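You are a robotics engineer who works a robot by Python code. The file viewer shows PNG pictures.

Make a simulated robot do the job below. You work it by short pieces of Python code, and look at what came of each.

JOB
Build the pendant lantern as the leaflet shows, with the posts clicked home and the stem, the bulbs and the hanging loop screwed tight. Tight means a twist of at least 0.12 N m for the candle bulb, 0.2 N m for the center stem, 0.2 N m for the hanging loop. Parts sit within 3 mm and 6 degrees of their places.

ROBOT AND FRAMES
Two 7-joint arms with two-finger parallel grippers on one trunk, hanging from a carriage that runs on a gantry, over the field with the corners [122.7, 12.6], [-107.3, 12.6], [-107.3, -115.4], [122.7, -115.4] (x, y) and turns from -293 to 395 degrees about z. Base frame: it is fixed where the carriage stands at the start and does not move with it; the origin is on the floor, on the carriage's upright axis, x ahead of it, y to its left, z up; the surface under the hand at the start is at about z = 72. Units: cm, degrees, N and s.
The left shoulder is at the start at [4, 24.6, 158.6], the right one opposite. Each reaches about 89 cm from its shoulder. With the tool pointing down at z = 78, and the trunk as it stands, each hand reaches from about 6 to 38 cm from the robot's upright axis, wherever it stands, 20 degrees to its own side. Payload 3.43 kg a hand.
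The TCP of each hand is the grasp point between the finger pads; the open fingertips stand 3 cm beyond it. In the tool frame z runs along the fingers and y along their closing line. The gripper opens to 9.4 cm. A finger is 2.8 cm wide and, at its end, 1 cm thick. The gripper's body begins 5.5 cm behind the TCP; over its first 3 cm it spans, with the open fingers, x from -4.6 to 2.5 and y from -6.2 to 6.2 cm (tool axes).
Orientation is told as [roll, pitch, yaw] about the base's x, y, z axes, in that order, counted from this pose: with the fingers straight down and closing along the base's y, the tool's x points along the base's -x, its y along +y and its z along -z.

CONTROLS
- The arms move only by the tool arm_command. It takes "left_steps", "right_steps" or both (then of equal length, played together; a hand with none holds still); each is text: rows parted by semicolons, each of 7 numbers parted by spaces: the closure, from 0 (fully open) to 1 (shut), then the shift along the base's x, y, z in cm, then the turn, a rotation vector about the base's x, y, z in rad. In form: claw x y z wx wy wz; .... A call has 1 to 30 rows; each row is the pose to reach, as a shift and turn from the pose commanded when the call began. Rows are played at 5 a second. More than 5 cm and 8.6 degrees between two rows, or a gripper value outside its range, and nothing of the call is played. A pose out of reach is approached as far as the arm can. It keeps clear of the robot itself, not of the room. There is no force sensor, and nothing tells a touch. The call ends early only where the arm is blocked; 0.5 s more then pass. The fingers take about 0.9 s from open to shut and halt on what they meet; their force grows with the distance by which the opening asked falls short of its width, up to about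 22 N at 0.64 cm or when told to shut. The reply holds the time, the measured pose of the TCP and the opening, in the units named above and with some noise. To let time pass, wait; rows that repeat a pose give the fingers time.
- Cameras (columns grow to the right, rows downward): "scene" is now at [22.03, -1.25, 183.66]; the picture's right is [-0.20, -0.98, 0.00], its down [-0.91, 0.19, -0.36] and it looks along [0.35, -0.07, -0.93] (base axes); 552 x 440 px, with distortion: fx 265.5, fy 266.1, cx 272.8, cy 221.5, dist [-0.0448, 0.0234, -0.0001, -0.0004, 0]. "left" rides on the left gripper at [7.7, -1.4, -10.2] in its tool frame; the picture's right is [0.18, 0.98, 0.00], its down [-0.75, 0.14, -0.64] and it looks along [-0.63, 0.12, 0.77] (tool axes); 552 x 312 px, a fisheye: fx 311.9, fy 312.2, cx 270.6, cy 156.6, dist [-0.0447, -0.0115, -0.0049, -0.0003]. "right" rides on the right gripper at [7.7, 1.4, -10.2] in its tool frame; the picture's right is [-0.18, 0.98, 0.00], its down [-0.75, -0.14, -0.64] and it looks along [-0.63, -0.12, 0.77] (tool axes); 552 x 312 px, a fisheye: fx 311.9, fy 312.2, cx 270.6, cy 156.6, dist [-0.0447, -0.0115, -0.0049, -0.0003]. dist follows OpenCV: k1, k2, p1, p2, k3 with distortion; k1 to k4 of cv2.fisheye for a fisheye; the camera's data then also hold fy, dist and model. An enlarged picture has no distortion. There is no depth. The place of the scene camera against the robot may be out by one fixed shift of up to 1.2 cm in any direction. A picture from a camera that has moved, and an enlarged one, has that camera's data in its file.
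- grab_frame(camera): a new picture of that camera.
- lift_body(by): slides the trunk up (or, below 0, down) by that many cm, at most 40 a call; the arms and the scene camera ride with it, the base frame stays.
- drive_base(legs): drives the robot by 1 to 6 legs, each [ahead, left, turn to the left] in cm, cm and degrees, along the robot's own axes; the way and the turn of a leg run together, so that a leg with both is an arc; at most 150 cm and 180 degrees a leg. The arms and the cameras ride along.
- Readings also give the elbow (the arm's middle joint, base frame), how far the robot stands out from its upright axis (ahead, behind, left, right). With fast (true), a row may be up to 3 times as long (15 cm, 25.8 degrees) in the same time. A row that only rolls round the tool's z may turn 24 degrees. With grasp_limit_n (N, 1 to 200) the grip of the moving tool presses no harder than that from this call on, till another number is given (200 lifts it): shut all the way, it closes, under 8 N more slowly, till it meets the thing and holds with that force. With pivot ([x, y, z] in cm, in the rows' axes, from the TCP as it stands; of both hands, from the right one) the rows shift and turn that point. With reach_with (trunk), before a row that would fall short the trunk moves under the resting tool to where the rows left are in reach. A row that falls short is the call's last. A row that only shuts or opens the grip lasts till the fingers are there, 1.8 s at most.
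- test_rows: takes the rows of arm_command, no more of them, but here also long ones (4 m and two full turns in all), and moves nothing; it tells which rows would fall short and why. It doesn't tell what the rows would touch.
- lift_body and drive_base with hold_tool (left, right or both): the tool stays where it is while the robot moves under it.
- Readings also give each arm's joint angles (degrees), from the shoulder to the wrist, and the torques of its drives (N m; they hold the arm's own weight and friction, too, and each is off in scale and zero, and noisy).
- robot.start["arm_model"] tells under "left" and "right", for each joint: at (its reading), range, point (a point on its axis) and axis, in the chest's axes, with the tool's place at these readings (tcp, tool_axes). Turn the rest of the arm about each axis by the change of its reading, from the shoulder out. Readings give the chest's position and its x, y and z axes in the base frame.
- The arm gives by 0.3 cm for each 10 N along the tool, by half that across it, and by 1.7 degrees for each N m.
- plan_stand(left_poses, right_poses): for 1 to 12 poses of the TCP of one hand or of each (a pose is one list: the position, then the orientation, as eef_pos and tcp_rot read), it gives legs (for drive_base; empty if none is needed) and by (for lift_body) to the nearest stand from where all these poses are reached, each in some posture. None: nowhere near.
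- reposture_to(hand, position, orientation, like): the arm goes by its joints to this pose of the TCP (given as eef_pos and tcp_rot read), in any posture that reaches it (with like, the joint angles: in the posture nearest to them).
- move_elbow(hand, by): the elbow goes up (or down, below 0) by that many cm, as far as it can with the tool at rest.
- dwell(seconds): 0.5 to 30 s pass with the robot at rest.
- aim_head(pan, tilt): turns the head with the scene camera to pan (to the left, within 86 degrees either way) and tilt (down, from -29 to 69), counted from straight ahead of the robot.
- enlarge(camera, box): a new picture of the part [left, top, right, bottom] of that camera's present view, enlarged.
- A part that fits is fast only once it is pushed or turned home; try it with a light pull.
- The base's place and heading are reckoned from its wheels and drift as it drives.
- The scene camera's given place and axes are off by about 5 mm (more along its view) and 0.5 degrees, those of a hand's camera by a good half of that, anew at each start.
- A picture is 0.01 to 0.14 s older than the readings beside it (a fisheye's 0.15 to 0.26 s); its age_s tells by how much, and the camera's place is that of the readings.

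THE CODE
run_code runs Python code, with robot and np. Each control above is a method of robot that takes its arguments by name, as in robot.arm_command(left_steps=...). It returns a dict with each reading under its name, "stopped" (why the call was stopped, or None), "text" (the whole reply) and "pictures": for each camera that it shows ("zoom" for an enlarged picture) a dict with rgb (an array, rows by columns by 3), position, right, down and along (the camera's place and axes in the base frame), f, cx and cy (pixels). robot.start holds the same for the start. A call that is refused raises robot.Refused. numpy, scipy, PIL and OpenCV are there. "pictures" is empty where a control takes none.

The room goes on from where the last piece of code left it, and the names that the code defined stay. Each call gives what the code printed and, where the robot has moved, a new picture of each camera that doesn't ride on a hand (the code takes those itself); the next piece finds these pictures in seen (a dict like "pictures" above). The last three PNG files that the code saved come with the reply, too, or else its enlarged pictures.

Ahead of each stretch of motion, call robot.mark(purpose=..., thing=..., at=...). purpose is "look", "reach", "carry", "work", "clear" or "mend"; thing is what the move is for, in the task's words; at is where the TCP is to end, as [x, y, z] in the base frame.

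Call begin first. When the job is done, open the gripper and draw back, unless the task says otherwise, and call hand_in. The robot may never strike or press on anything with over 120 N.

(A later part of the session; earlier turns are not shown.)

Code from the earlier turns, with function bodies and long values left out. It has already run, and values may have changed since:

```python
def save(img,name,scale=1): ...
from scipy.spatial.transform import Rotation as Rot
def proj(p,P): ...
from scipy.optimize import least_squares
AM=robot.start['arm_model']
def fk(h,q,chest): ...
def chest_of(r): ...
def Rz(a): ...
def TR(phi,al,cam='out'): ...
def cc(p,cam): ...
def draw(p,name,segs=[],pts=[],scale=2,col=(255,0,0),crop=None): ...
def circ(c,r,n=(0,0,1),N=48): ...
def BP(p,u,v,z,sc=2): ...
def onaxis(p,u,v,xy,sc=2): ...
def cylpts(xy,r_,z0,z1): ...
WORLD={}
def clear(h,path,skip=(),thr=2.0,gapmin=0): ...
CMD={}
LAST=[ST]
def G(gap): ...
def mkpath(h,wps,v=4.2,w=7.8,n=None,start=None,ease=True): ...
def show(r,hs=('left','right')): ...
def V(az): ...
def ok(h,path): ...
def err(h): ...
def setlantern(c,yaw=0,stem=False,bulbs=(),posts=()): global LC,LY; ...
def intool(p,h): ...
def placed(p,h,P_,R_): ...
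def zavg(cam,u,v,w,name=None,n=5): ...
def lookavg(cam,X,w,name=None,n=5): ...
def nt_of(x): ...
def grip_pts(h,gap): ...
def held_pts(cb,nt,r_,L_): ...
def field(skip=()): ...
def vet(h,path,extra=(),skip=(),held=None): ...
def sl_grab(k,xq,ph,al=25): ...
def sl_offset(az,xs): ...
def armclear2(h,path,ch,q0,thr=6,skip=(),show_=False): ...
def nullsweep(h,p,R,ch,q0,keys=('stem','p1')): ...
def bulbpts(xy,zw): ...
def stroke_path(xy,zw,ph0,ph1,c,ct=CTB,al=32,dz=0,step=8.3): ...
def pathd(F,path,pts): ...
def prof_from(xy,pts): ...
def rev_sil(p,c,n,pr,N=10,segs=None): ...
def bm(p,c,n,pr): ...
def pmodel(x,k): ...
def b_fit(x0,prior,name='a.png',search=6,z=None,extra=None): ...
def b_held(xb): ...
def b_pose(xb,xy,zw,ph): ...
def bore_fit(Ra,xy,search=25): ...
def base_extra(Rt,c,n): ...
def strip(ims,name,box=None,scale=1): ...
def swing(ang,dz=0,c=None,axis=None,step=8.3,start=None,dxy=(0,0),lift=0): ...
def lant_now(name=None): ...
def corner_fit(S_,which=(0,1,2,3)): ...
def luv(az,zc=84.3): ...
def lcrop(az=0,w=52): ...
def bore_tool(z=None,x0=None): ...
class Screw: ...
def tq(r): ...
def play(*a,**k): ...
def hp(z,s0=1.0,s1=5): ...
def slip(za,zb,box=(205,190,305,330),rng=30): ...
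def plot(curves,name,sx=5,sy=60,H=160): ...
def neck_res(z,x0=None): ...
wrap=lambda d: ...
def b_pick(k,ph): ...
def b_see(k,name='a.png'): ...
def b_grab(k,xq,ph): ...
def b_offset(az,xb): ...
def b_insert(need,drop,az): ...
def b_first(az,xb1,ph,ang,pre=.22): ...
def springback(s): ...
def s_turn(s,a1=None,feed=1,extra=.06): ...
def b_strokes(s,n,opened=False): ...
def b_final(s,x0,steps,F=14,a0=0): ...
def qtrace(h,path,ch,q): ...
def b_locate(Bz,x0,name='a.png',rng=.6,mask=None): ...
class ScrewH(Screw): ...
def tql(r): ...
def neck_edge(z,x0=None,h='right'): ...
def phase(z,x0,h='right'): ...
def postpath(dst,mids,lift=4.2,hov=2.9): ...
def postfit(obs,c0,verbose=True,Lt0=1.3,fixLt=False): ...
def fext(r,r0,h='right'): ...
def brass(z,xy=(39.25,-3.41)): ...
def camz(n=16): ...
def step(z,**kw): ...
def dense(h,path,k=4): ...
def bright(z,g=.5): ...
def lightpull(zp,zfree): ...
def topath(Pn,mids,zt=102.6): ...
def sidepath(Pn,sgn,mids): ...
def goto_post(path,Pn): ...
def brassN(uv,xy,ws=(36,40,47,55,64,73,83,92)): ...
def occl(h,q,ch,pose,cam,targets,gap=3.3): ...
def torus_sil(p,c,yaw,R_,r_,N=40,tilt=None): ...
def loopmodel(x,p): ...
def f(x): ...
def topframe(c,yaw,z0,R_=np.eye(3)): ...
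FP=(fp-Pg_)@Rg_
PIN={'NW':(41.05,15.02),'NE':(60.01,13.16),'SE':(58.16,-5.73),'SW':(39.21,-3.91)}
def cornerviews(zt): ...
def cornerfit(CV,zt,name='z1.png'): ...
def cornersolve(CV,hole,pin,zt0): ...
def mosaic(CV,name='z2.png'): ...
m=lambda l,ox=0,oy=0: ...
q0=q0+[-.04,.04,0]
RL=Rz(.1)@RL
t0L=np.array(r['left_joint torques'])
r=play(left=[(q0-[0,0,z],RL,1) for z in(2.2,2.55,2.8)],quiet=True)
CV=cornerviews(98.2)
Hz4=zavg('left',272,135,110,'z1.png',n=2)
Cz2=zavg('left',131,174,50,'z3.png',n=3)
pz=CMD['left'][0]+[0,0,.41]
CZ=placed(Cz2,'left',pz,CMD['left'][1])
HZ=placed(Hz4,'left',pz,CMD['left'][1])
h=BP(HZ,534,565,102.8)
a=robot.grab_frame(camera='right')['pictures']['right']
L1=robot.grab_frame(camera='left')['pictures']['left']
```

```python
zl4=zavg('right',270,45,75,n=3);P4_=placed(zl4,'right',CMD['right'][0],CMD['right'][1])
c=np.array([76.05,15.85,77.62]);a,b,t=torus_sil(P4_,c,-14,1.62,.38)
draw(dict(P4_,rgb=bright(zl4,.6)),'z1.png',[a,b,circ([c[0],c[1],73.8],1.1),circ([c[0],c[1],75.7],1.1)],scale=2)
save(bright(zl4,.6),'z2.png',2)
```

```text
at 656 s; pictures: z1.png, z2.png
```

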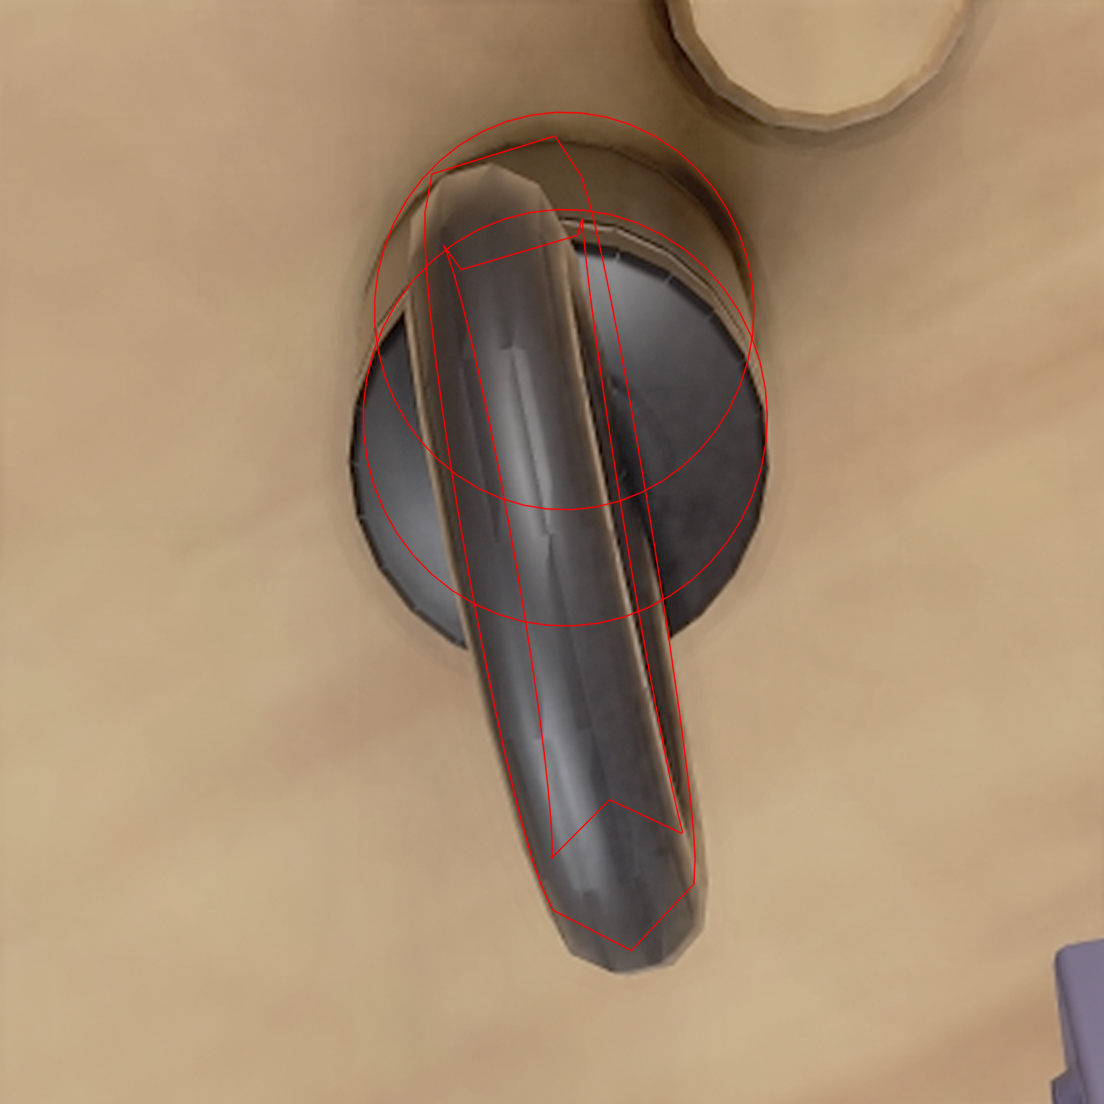

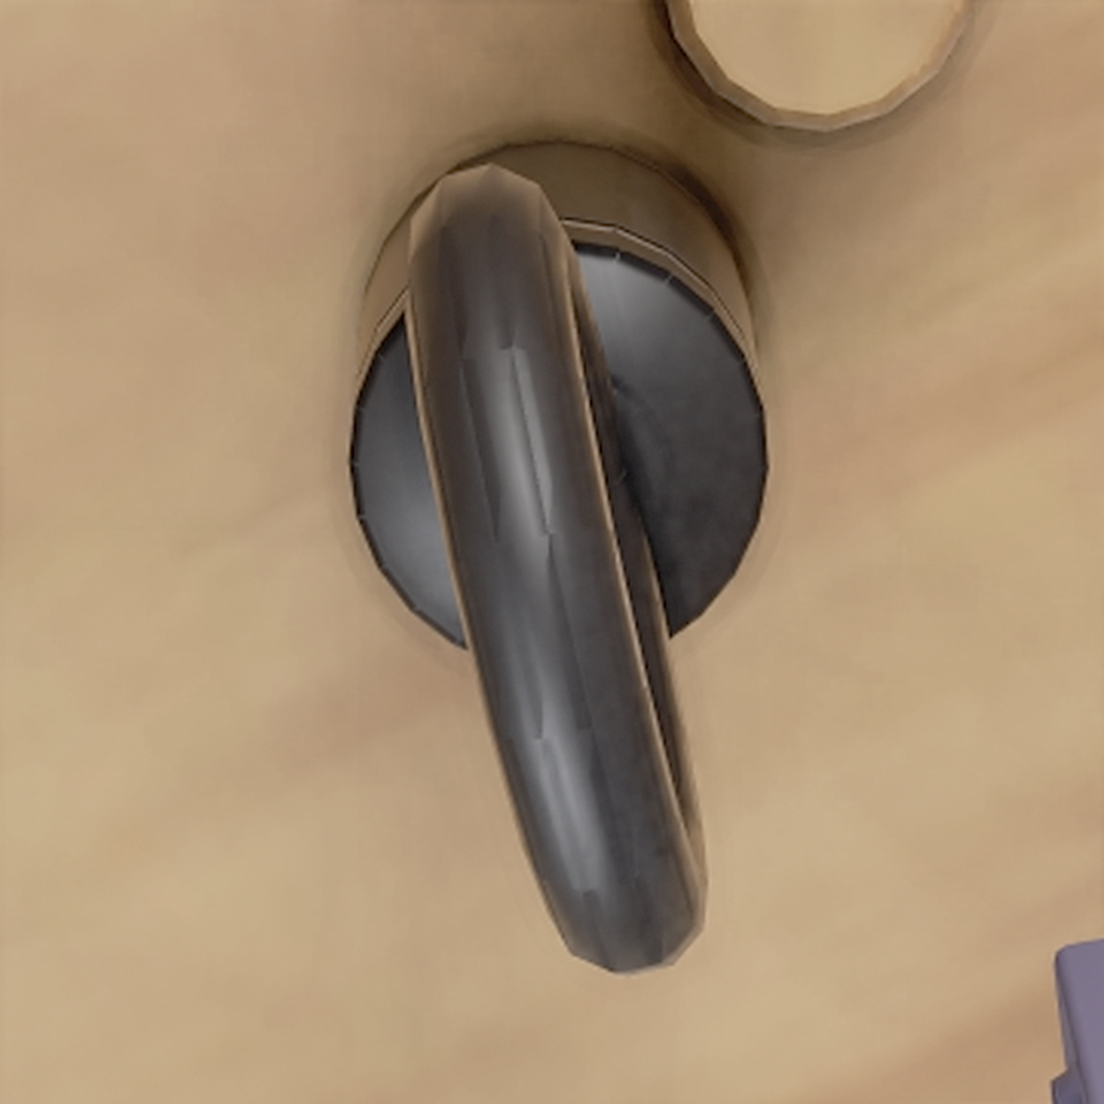

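```python
for z in(75.6,75.8,76):
    pts=np.array([BP(P4_,*uv,z) for uv in((350,460),(768,460),(360,404),(357,517),(415,610),(734,577),(620,250),(712,313),(466,649),(672,636))]);s=least_squares(lambda x:np.linalg.norm(pts[:,:2]-x[:2],axis=1)-x[2],[76,15.8,1.1]);cN=s.x
    print(z,s.x.round(2),'foot',onaxis(P4_,560,141,cN[:2]+cN[2]*CMD['right'][1][:2,0]).round(2))
e1=BP(P4_,487,240,78.05);e2=BP(P4_,628,895,78.6);print(e1,e2,np.degrees(np.arctan2(*(e1-e2)[1::-1])))
WORLD['top']=(FP@CMD['left'][1].T+CMD['left'][0]+[0,0,.4]+[0,0,.9])
WORLD['stem']=np.r_[cylpts((49.7,4.75),.7,77,102.5),cylpts((49.7,4.75),.4,101.2,103.9),cylpts((49.7,4.75),1.4,93.5,96)]
p,R,c=CMD['left'];gl=G(5.2);Rp_=TR(200,30)
up=[(p+[0,0,2.2],R,gl),(p+[0,0,5],R,gl)]
mid=Rot.from_rotvec(Rot.from_matrix(Rp_@R.T).as_rotvec()*.25).as_matrix()@R
pl=up+mkpath('left',[([46.5,4,110],mid,gl),([33.5,.3,108.5],Rp_,gl)],start=up[-1],w=8.0)
print(vet('left',pl),clear('left',dense('left',pl)[8:],thr=4));print(np.array([q[0] for q in pl]).round(1).tolist())
print(qtrace('left',pl,chest_of(LAST[0]),LAST[0]['left_joint angles']).round()[::2])
Pv=placed(L1,'left',pl[-1][0],pl[-1][1]);print(Pv['position'],[proj(Pv,[49.7,4.75,z]).round() for z in(102.5,104,106,108.5)])
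draw(Pv,'z1.png',[circ([49.7,4.75,z],1.1) for z in(102.5,104.5,106.5)]+[circ(np.r_[v,74.35],.9) for v in PIN.values()],scale=2)
```

```text
75.6 [75.84 15.98  1.15] foot [76.86 15.5  73.55]
75.8 [75.9  15.95  1.14] foot [76.91 15.47 73.77]
76 [75.96 15.92  1.13] foot [76.96 15.45 73.99]
[77.66 15.52 78.05] [74.63 16.16 78.6 ] -11.904651421638574
12 rows {'stem': (1.87, 't1', 0), 'top': (1.0, 't1', 0)} ({}, [39.0, 51.0, -120.0, 126.0, 8.0, -43.0, 35.0], 0.0) 
every row is in reach
True {'stem': (2.4, 't2', 2), 'top': (3.35, 't2', 0)}
[[49.7, 4.7, 105.2], [49.7, 4.7, 108.0], [49.1, 4.6, 108.6], [47.7, 4.3, 109.7], [46.1, 3.9, 110.0], [44.4, 3.5, 110.0], [42.7, 3.0, 109.9], [40.8, 2.5, 109.8], [38.9, 1.9, 109.6], [36.8, 1.3, 109.3], [34.6, 0.7, 108.8], [33.5, 0.3, 108.5]]
[[  -2.    0.  -52.   92.  -55.  -92.  101.]
 [  -7.   -0.  -48.  101.  -54.  -97.   92.]
 [  -7.    9.  -50.  111.  -59.  -91.   86.]
 [   7.   26.  -68.  118.  -54.  -76.   89.]
 [  31.   40. -102.  125.  -19.  -62.   70.]
 [  39.   49. -119.  127.    6.  -48.   41.]]
[ 22.59  -5.26 113.48] [array([235., 150.]), array([233., 165.]), array([230., 184.]), array([227., 210.])]
at 656 s; pictures: scene, z1.png
```

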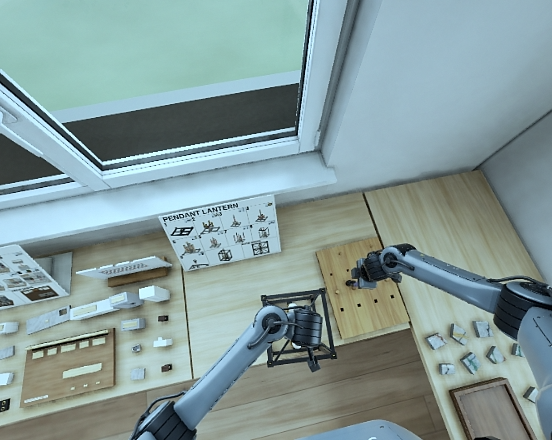

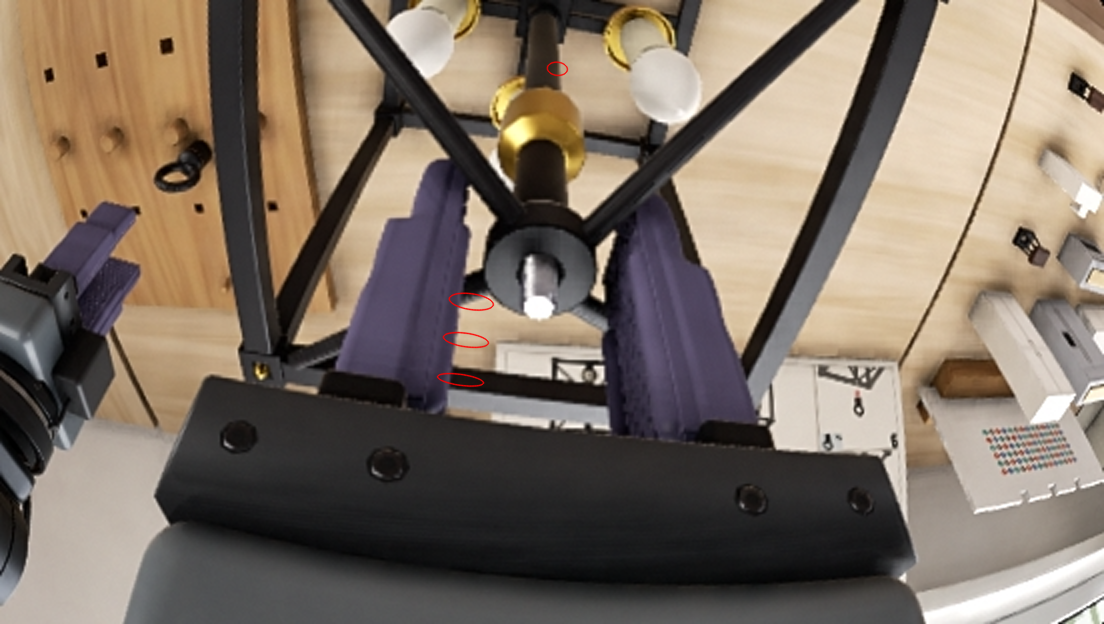

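```python
q0L=np.array(LAST[0]['left_joint angles']);ch=chest_of(LAST[0]);Lt=intool(L1,'left');cands=[]
Fw=field(());gp=grip_pts('left',5.2)
for phi in(165,175,185,195,205):
  for al in(15,22,30,38):
    for d in(15,18):
      for z in(103,105.5,108,110.5):
        R_=TR(phi,al);P_=np.array([49.7,4.75,z])+np.r_[d*np.cos(np.radians(phi)),d*np.sin(np.radians(phi)),0]
        Pv=placed(L1,'left',P_,R_);uv=proj(Pv,[49.7,4.75,106])
        if not(245<uv[0]<300 and uv[1]<196):continue
        if pathd(Fw,[(P_,R_,0)],gp)[0]<3:continue
        mid=Rot.from_rotvec(Rot.from_matrix(R_@R.T).as_rotvec()*.25).as_matrix()@R
        pa=up+mkpath('left',[(np.r_[p[:2]+(P_[:2]-p[:2])*.22,109.6],mid,gl),(P_,R_,gl)],start=up[-1],w=8.0)
        Q=qtrace('left',pa,ch,q0L);rg=np.array(AM['left']['range']);mm=np.minimum(Q-rg[:,0],rg[:,1]-Q).min()
        cands.append((round(float(abs(np.diff(Q,axis=0))[:,:4].sum())),phi,al,d,z,len(pa),round(mm),Q[-1].round().tolist(),uv.round().tolist(),proj(Pv,[60,13.4,74.4]).round().tolist()))
for c_ in sorted(cands)[:12]:print(c_)
```

```text
(108, 165, 38, 15, 110.5, 16, 11, [7.0, 40.0, -46.0, 113.0, -65.0, -22.0, 16.0], [252.0, 138.0], [340.0, -19.0])
(108, 175, 30, 15, 110.5, 15, 11, [1.0, 42.0, -48.0, 121.0, -59.0, -37.0, 25.0], [249.0, 161.0], [320.0, 16.0])
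(109, 185, 22, 15, 110.5, 14, 11, [-5.0, 39.0, -47.0, 125.0, -58.0, -53.0, 34.0], [245.0, 184.0], [301.0, 52.0])
(111, 165, 30, 15, 108, 16, 11, [4.0, 34.0, -43.0, 110.0, -69.0, -35.0, 15.0], [245.0, 187.0], [332.0, 21.0])
(111, 165, 38, 18, 110.5, 16, 11, [4.0, 42.0, -40.0, 112.0, -68.0, -20.0, 14.0], [249.0, 145.0], [335.0, -9.0])
(111, 175, 30, 18, 110.5, 15, 11, [-3.0, 45.0, -42.0, 121.0, -60.0, -34.0, 23.0], [246.0, 170.0], [316.0, 27.0])
(114, 165, 38, 15, 108, 16, 11, [9.0, 41.0, -51.0, 108.0, -59.0, -21.0, 13.0], [248.0, 164.0], [340.0, -9.0])
(116, 165, 38, 18, 108, 16, 11, [6.0, 43.0, -45.0, 108.0, -62.0, -18.0, 10.0], [246.0, 169.0], [335.0, 1.0])
(116, 175, 30, 15, 108, 15, 11, [5.0, 44.0, -55.0, 117.0, -51.0, -35.0, 22.0], [245.0, 187.0], [320.0, 26.0])
(134, 175, 38, 15, 110.5, 15, 11, [12.0, 51.0, -64.0, 120.0, -42.0, -23.0, 23.0], [252.0, 138.0], [328.0, -15.0])
(136, 175, 38, 18, 110.5, 15, 11, [8.0, 55.0, -59.0, 120.0, -43.0, -20.0, 21.0], [249.0, 145.0], [324.0, -5.0])
(140, 175, 38, 15, 108, 15, 11, [14.0, 50.0, -69.0, 116.0, -38.0, -21.0, 21.0], [248.0, 164.0], [328.0, -5.0])
at 656 s; pictures: none, as the robot has not moved
```

```python
Rp_=TR(178,28);P_=np.array([34.2,5.0,110.5]);p,R,c=CMD['left']
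up=[(p+[0,0,2.4],R,gl),(p+[0,0,5.2],R,gl)]
mid=Rot.from_rotvec(Rot.from_matrix(Rp_@R.T).as_rotvec()*.25).as_matrix()@R
pl=up+mkpath('left',[(np.r_[p[:2]+(P_[:2]-p[:2])*.22,109.9],mid,gl),(P_,Rp_,gl)],start=up[-1],w=8.1)
LG=np.array([75.92,15.95,79.45]);RG=V(-12.2)
pr=[CMD['right']]*(len(pl)-8)+mkpath('right',[(LG+[0,0,4.5],RG,G(3)),(LG,RG,G(2.6))],n=8)
assert vet('left',pl) and vet('right',pr)
robot.mark(purpose='clear',thing='top frame',at=P_.tolist())
r=play(left=[(p+[0,0,.3],R,1),(p+[0,0,.3],R,gl)],quiet=True);print(tql(r));assert r['left_finger_gap']>4.8
robot.mark(purpose='reach',thing='hanging loop',at=LG.tolist())
r=play(left=pl,right=pr,quiet=True);print(tql(r),tq(r))
L1=robot.grab_frame(camera='left')['pictures']['left'];a=robot.grab_frame(camera='right')['pictures']['right'];save(np.concatenate([L1['rgb'],a['rgb']],0),'l.png',2)
zl5=zavg('right',272,125,130,n=2);P5=placed(zl5,'right',CMD['right'][0],CMD['right'][1])
c=np.r_[LG[:2],77.62];a_,b_,t=torus_sil(P5,c,-12.2,1.62,.38)
draw(dict(P5,rgb=bright(zl5,.6)),'z1.png',[a_,b_,circ([c[0],c[1],73.8],1.13),circ([c[0],c[1],75.8],1.13)],scale=2)
S2=cc(lookavg('scene',np.r_[LC,95],100,'z2.png',n=6),'scene')
```

```text
14 rows {'stem': (1.87, 't1', 0), 'top': (1.11, 't1', 0)} ({}, [-1.0, 43.0, -48.0, 123.0, -57.0, -41.0, 27.0], 0.0) 
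every row is in reach
14 rows {'loop': (0.67, 't1', 13), 'g2': (1.25, 't1', 13)} ({}, [22.0, 23.0, -71.0, 30.0, -29.0, -13.0, -1.0], 0.0) 
every row is in reach
([6.92, -5.67, 0.13, 7.08, -0.13, 0.08, 0.12], [-0.24, 0.03, -0.01], 5.22, [2, 2, -56, 90, -53, -86, 103])
["left joints allow a turn about the tool's z of: [210.0, -150.0]", "right joints allow a turn about the tool's z of: [360.0, -230.0]"]
([6.24, 2.6, 1.88, 6.33, 0.4, 0.31, 0.13], [-0.15, -0.23, 0.18], 5.22, [-3, 42, -44, 123, -60, -42, 27]) ([7.27, 3.87, 2.38, 2.13, 0.0, -0.17, -0.03], [-0.02, -0.35, 0.06], 2.57, [23, 24, -75, 31, -29, -12, 4])
at 661 s; pictures: scene, l.png, z1.png, z2.png
```

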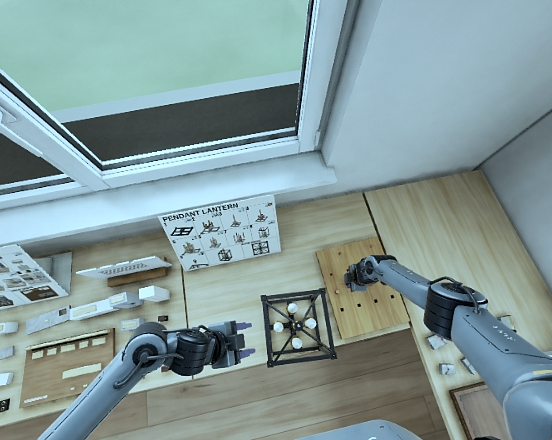

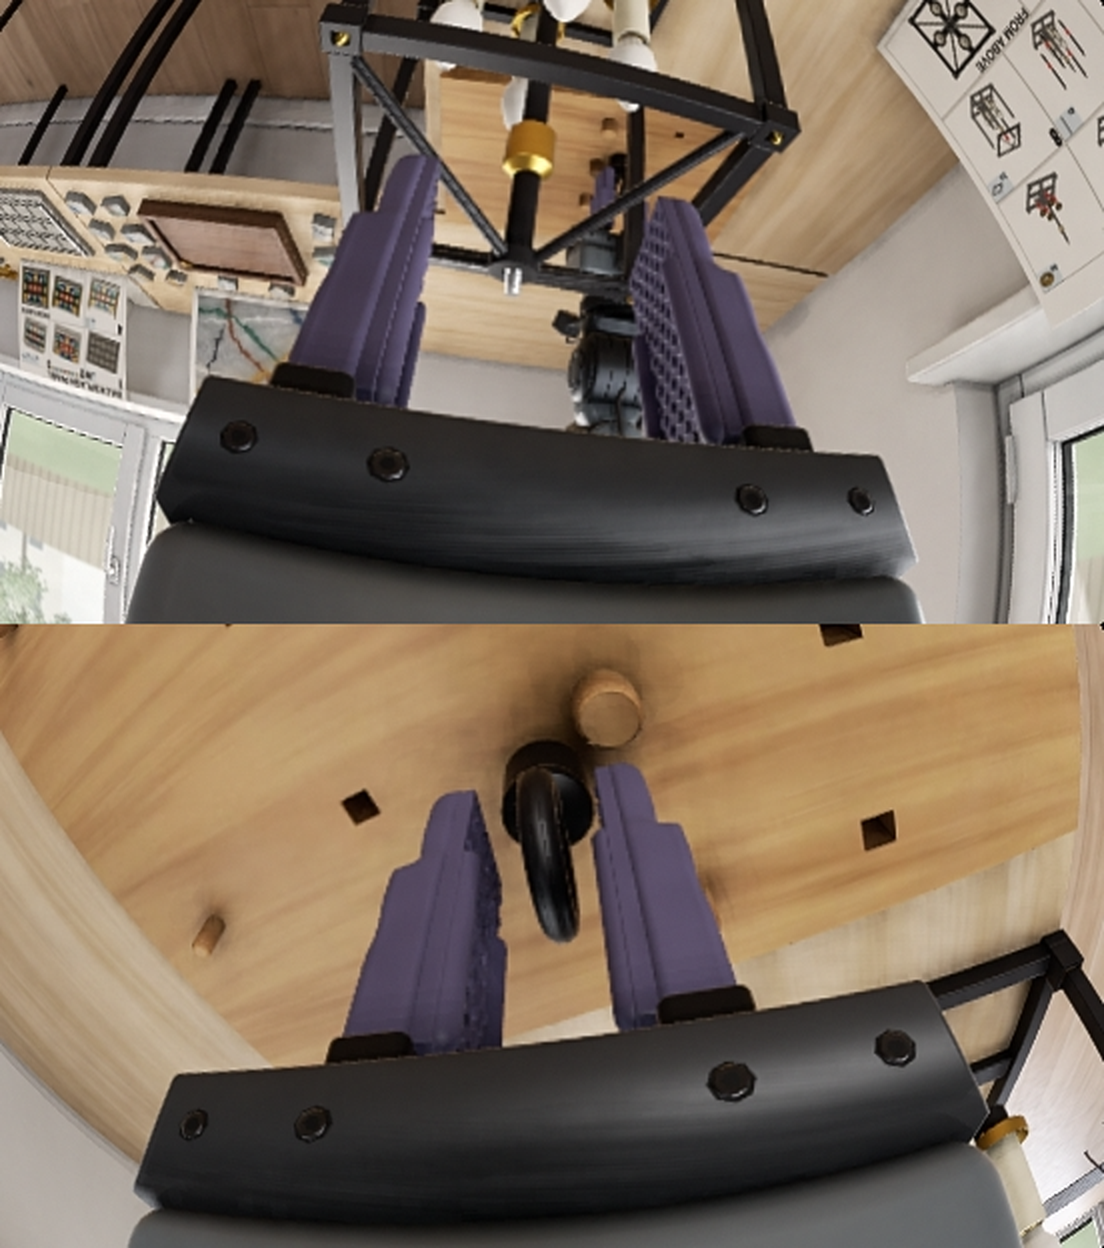

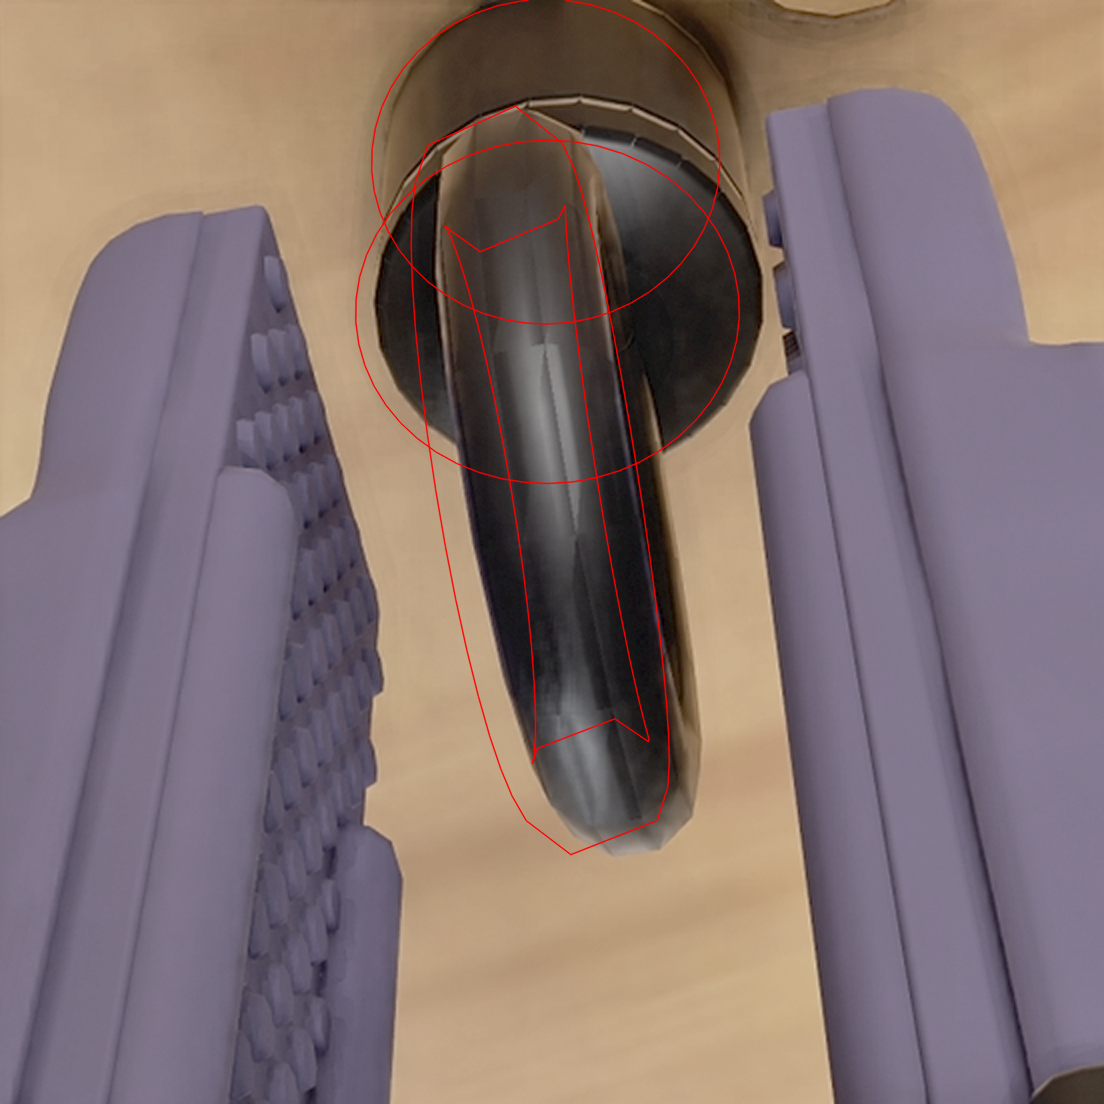

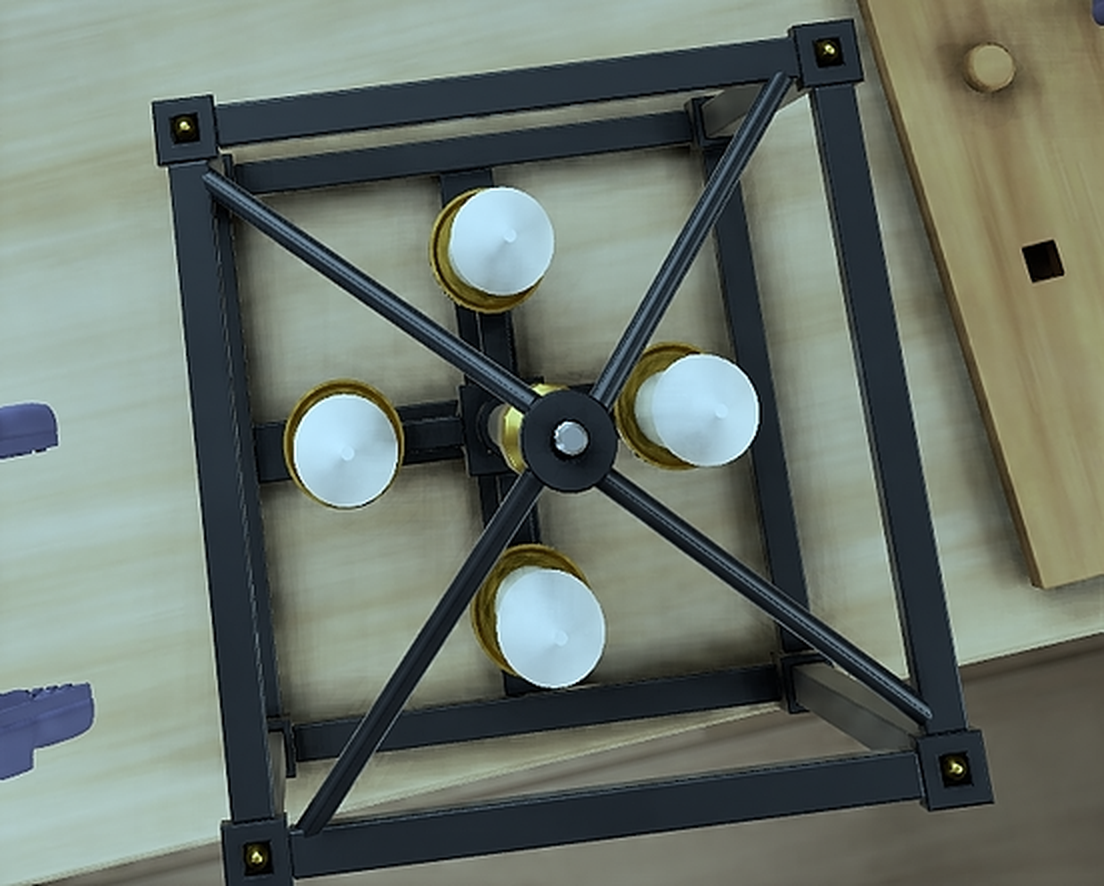

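```python
pts=np.array([BP(P5,*uv,75.8) for uv in((376,305),(763,290),(384,255),(383,355),(410,405),(745,375),(700,430),(640,138),(720,190),(457,445),(662,453))]);s=least_squares(lambda x:np.linalg.norm(pts[:,:2]-x[:2],axis=1)-x[2],[76,15.8,1.1]);cN=s.x;print(cN.round(2),(cN[:2]-LG[:2])@RG[:2,:2],onaxis(P5,580,-5,cN[:2]+cN[2]*RG[:2,0]))
a=zavg('right',530,167,30,n=5);b=zavg('left',171,22,40,n=4);c_=zavg('left',386,62,40,n=4);d_=zavg('left',258,135,40,n=4)
save(np.concatenate([np.concatenate([bright(a,.6),bright(b,.6)],1),np.concatenate([bright(c_,.6),bright(d_,.6)],1)],0),'z1.png')
ZS=placed(d_,'left',CMD['left'][0],CMD['left'][1])
```

```text
[75.93 15.81  1.14] [0.04 0.14] [76.94 15.29 73.91]
at 661 s; pictures: z1.png
```

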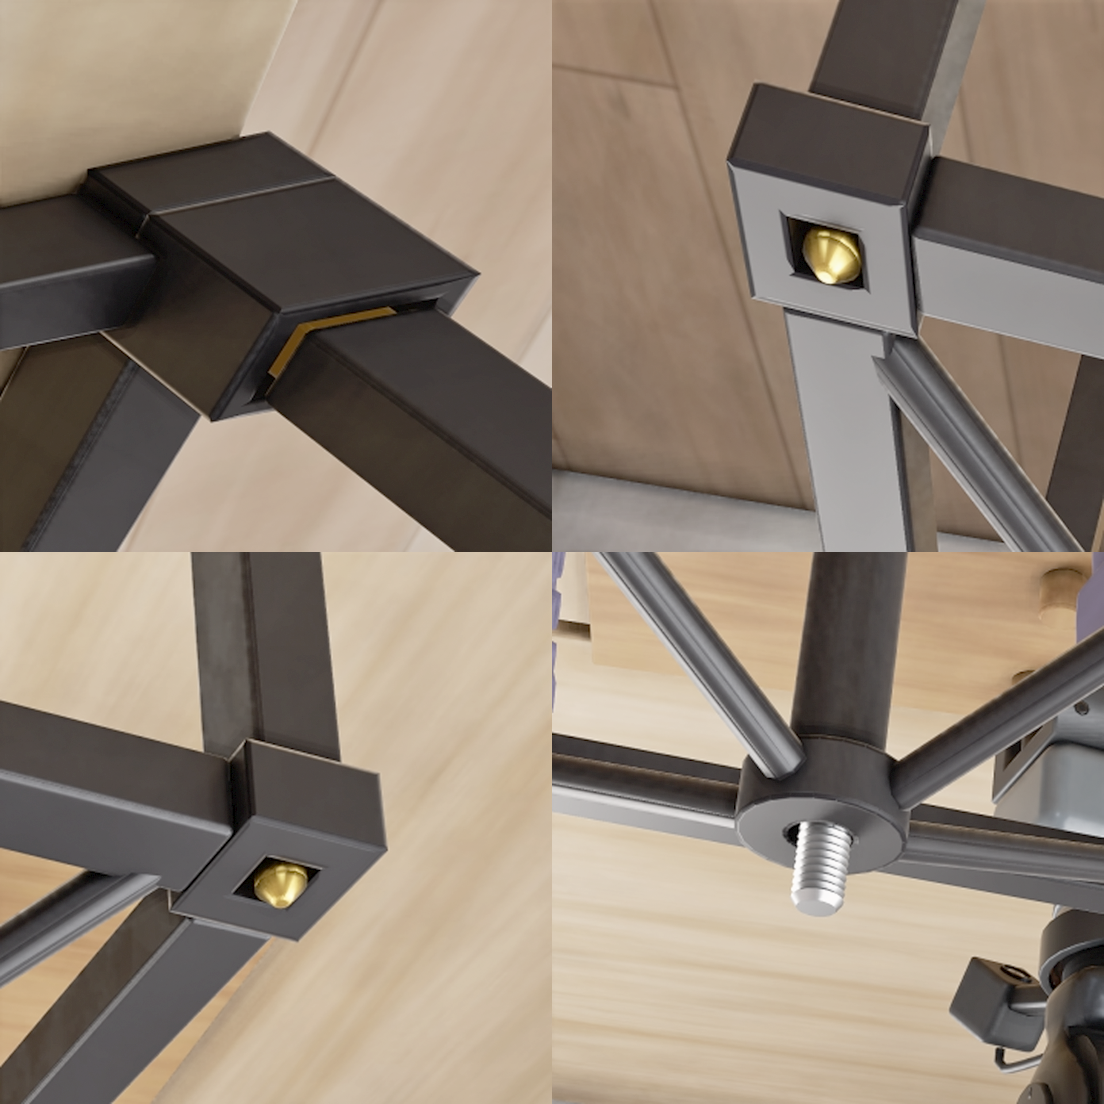

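```python
LG2=np.r_[cN[:2],79.45]
r=play(right=[(LG2,RG,1.0)],quiet=True,grasp_limit_n=14);print(tq(r))
zl6=zavg('right',272,125,130,n=2);save(bright(zl6,.6),'z1.png',2);P6=placed(zl6,'right',CMD['right'][0],CMD['right'][1])
WORLD.pop('loop',None);SX=np.array([49.66,5.1]);HV=np.r_[SX,110.2]
for AZE in(95,125):
    az=lambda u:V(-12.2+(AZE+12.2)*u)
    st=(LG2+[0,0,1.5],RG,1)
    path=[st]+mkpath('right',[([75,15.3,89],az(.2),1),([71,13.5,101],az(.47),1),([63,10.3,109.5],az(.72),1),([54,6.7,112],az(.93),1),(HV+[.3,.1,1.2],az(1),1)],start=st,w=8.2,v=4.2,ease=False)+[(HV,az(1),1)]
    print(AZE,vet('right',path,extra=[(HV-[0,0,2.3],az(1),1)],held=(np.array([0,0,5.65]),np.array([0,0,-1.]),1.2,0,2)))
    print(qtrace('right',path,chest_of(LAST[0]),LAST[0]['right_joint angles']).round()[::3])
print(pathd(field(('board','g1','g2','g3')),dense('right',path,1),np.r_[grip_pts('right',.8),held_pts([0,0,5.65],[0,0,-1.],1.15,2)]).round(1))
```

```text
([6.83, 3.89, 2.42, 2.24, -0.03, -0.15, -0.05], [0.09, -0.18, -0.02], 1.04, [23, 24, -75, 32, -29, -12, 4])
16 rows {} ({}, [66.0, 17.0, -119.0, 119.0, -68.0, -37.0, 6.0], 0.0) (0.65, 'stem', 13)
every row is in reach
95 True
[[  22.   29.  -74.   41.  -30.  -16.    5.]
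 [  25.   45.  -78.   73.  -37.  -27.   -2.]
 [  30.   55.  -80.   98.  -50.  -35.   -8.]
 [  36.   54.  -80.  116.  -68.  -42.   -7.]
 [  58.   37. -106.  124.  -74.  -40.    3.]
 [  66.   17. -119.  119.  -68.  -37.    6.]]
19 rows {} ({}, [66.0, 16.0, -120.0, 119.0, -68.0, -37.0, -24.0], 0.0) (0.65, 'stem', 16)
every row is in reach
125 True
[[  22.   29.  -74.   41.  -30.  -16.    5.]
 [  25.   43.  -80.   68.  -36.  -25.   -5.]
 [  30.   52.  -83.   90.  -44.  -32.  -16.]
 [  36.   56.  -84.  107.  -55.  -38.  -24.]
 [  42.   51.  -87.  119.  -71.  -42.  -25.]
 [  62.   35. -109.  124.  -72.  -39.  -22.]
 [  66.   16. -120.  119.  -68.  -37.  -24.]]
[3.3 5.6 7.9 9.7 8.9 8.2 7.9 8.4 8.1 7.3 6.3 5.3 5.4 5.4 5.5 5.2 3.5 1.8 0.8]
at 662 s; pictures: scene, z1.png
```

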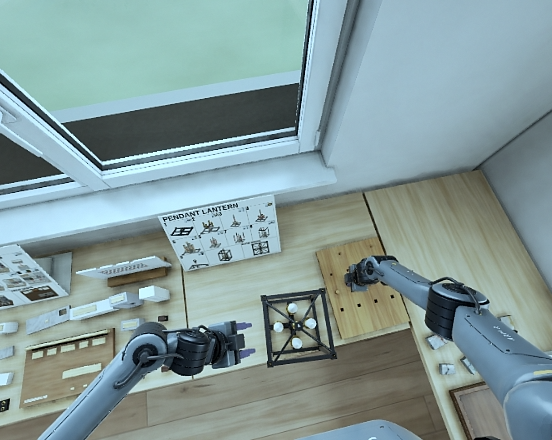

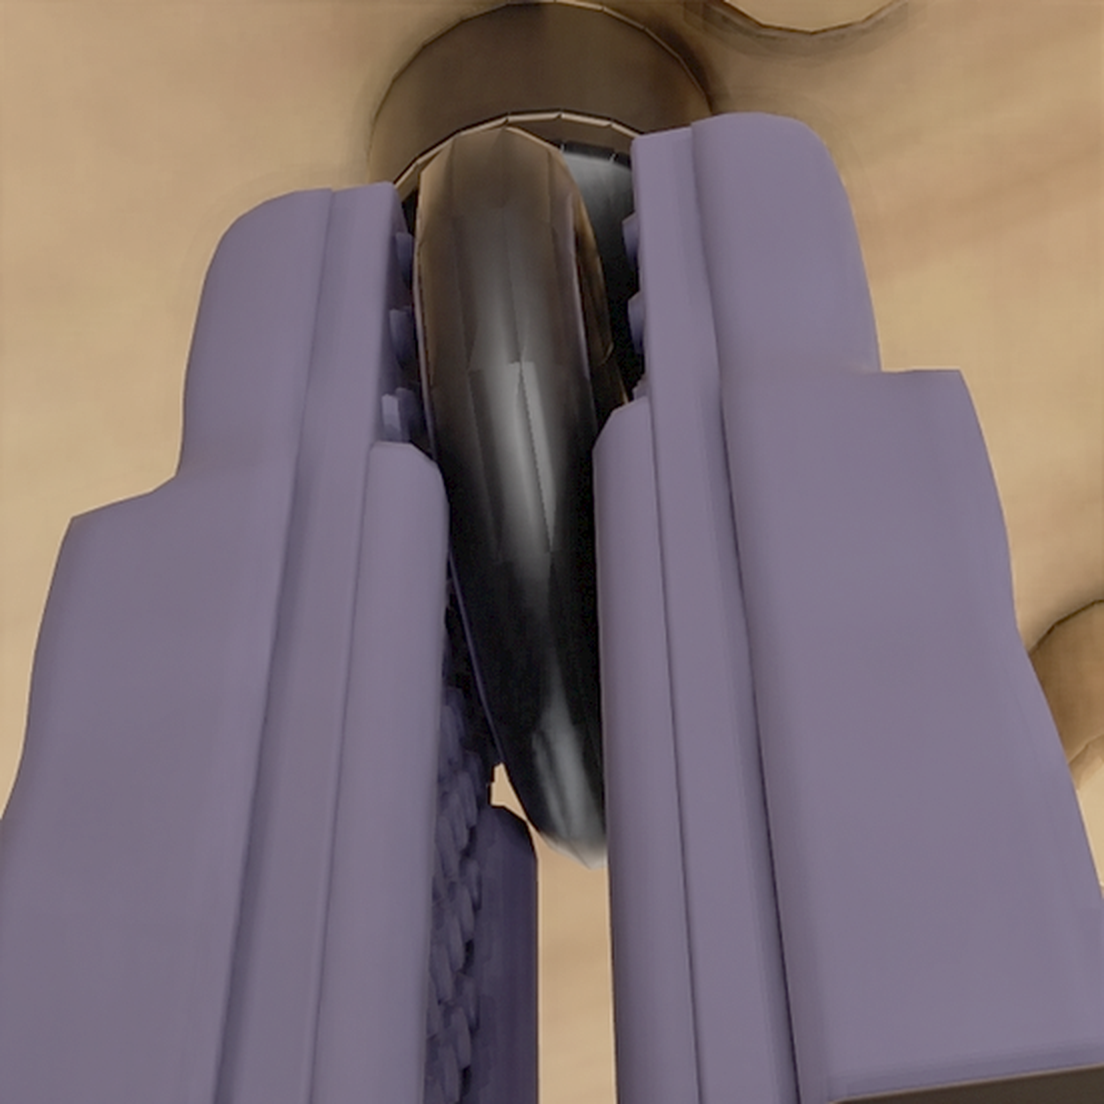

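```python
Fw=field(('board','g1','g2','g3'));hp=np.r_[grip_pts('right',1.0),held_pts([0,0,5.65],[0,0,-1.],1.15,2)];q0R=np.array(LAST[0]['right_joint angles']);ch=chest_of(LAST[0]);rg=np.array(AM['right']['range'])
AZE=95;az=lambda u:V(-12.2+(AZE+12.2)*u);routes={}
for nm,ms in dict(a=[(75,15.3,89),(71,13.5,101),(63,10.3,109.5),(54,6.7,112)],b=[(74,11,88),(69,3,99),(61.5,1,108.5),(53.5,3.3,111.7)],c=[(73,9,86),(68,-2,96),(61,-3.5,107),(53,1.5,111.5)],d=[(72.5,14.5,88),(67.5,11,99),(61,8.5,108),(53.5,6.3,111.5)]).items():
    path=[st]+mkpath('right',[(m_,az(u),1) for m_,u in zip(ms,(.2,.47,.72,.93))]+[(HV+[.3,0,1.2],az(1),1)],start=st,w=8.2,v=4.2,ease=False)+[(HV,az(1),1)];routes[nm]=path
    Q=qtrace('right',path,ch,q0R);print(nm,len(path),round(float(abs(np.diff(Q,axis=0))[:,:4].sum())),Q[-1].round(),np.minimum(Q-rg[:,0],rg[:,1]-Q).min().round(),'elbow',fk('right',Q[-1],ch)[2][3].round(),pathd(Fw,path,hp)[2:-3].min().round(1),ok('right',path))
print({k:v for k,v in LAST[0].items() if 'elbow' in k})
```

```text
a 16 245 [  66.   17. -119.  119.  -68.  -37.    6.] 9.0 elbow [ 74.  18. 146.] 5.2 every row is in reach
b 16 268 [  66.   16. -120.  119.  -68.  -37.    6.] 7.0 elbow [ 74.  19. 146.] 4.5 every row is in reach
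c 16 286 [  67.   16. -120.  119.  -68.  -37.    6.] 4.0 elbow [ 74.  19. 146.] 3.2 every row is in reach
d 16 235 [  66.   17. -119.  119.  -69.  -37.    6.] 9.0 elbow [ 74.  18. 146.] 2.7 every row is in reach
{'left_elbow': [-3.41, -9.78, 133.43], 'right_elbow': [77.46, 1.96, 131.36]}
at 662 s; pictures: scene
```

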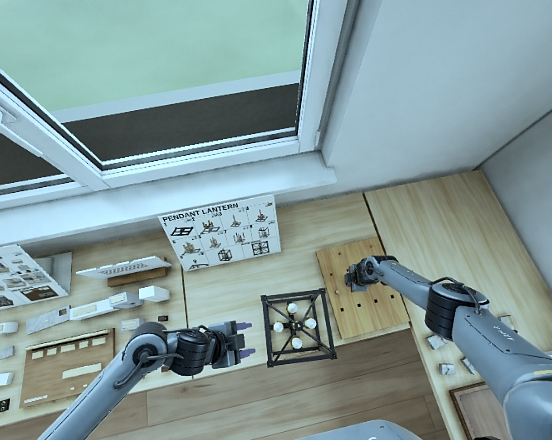

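```python
robot.mark(purpose='carry',thing='hanging loop',at=[49.66,5.1,109.2])
r=play(right=routes['a'],quiet=True);print(tq(r),r['right_elbow']);show(r,['right'])
zl7=zavg('right',272,110,130,n=2);save(bright(zl7,.6),'z1.png',2);P7=placed(zl7,'right',CMD['right'][0],CMD['right'][1])
d_=zavg('left',254,158,60,n=4);save(bright(d_,.6),'z2.png',2);ZS=placed(d_,'left',CMD['left'][0],CMD['left'][1])
```

```text
([8.28, -0.27, 5.85, 6.35, 0.06, -0.2, -0.1], [-0.02, -0.3, -0.01], 0.78, [64, 17, -117, 118, -72, -39, 6]) [74.01, 17.75, 144.61]
r t 665.2 pos [49.64, 4.8, 110.19] err [-0.02 -0.3  -0.01] [ 0.25 -0.58 -0.2 ] gap 0.78 q [63.7, 16.8, -117.2, 118.5, -71.6, -38.7, 6.3] tau [8.28, -0.27, 5.85, 6.35, 0.06, -0.2, -0.1]
at 665 s; pictures: scene, z1.png, z2.png
```

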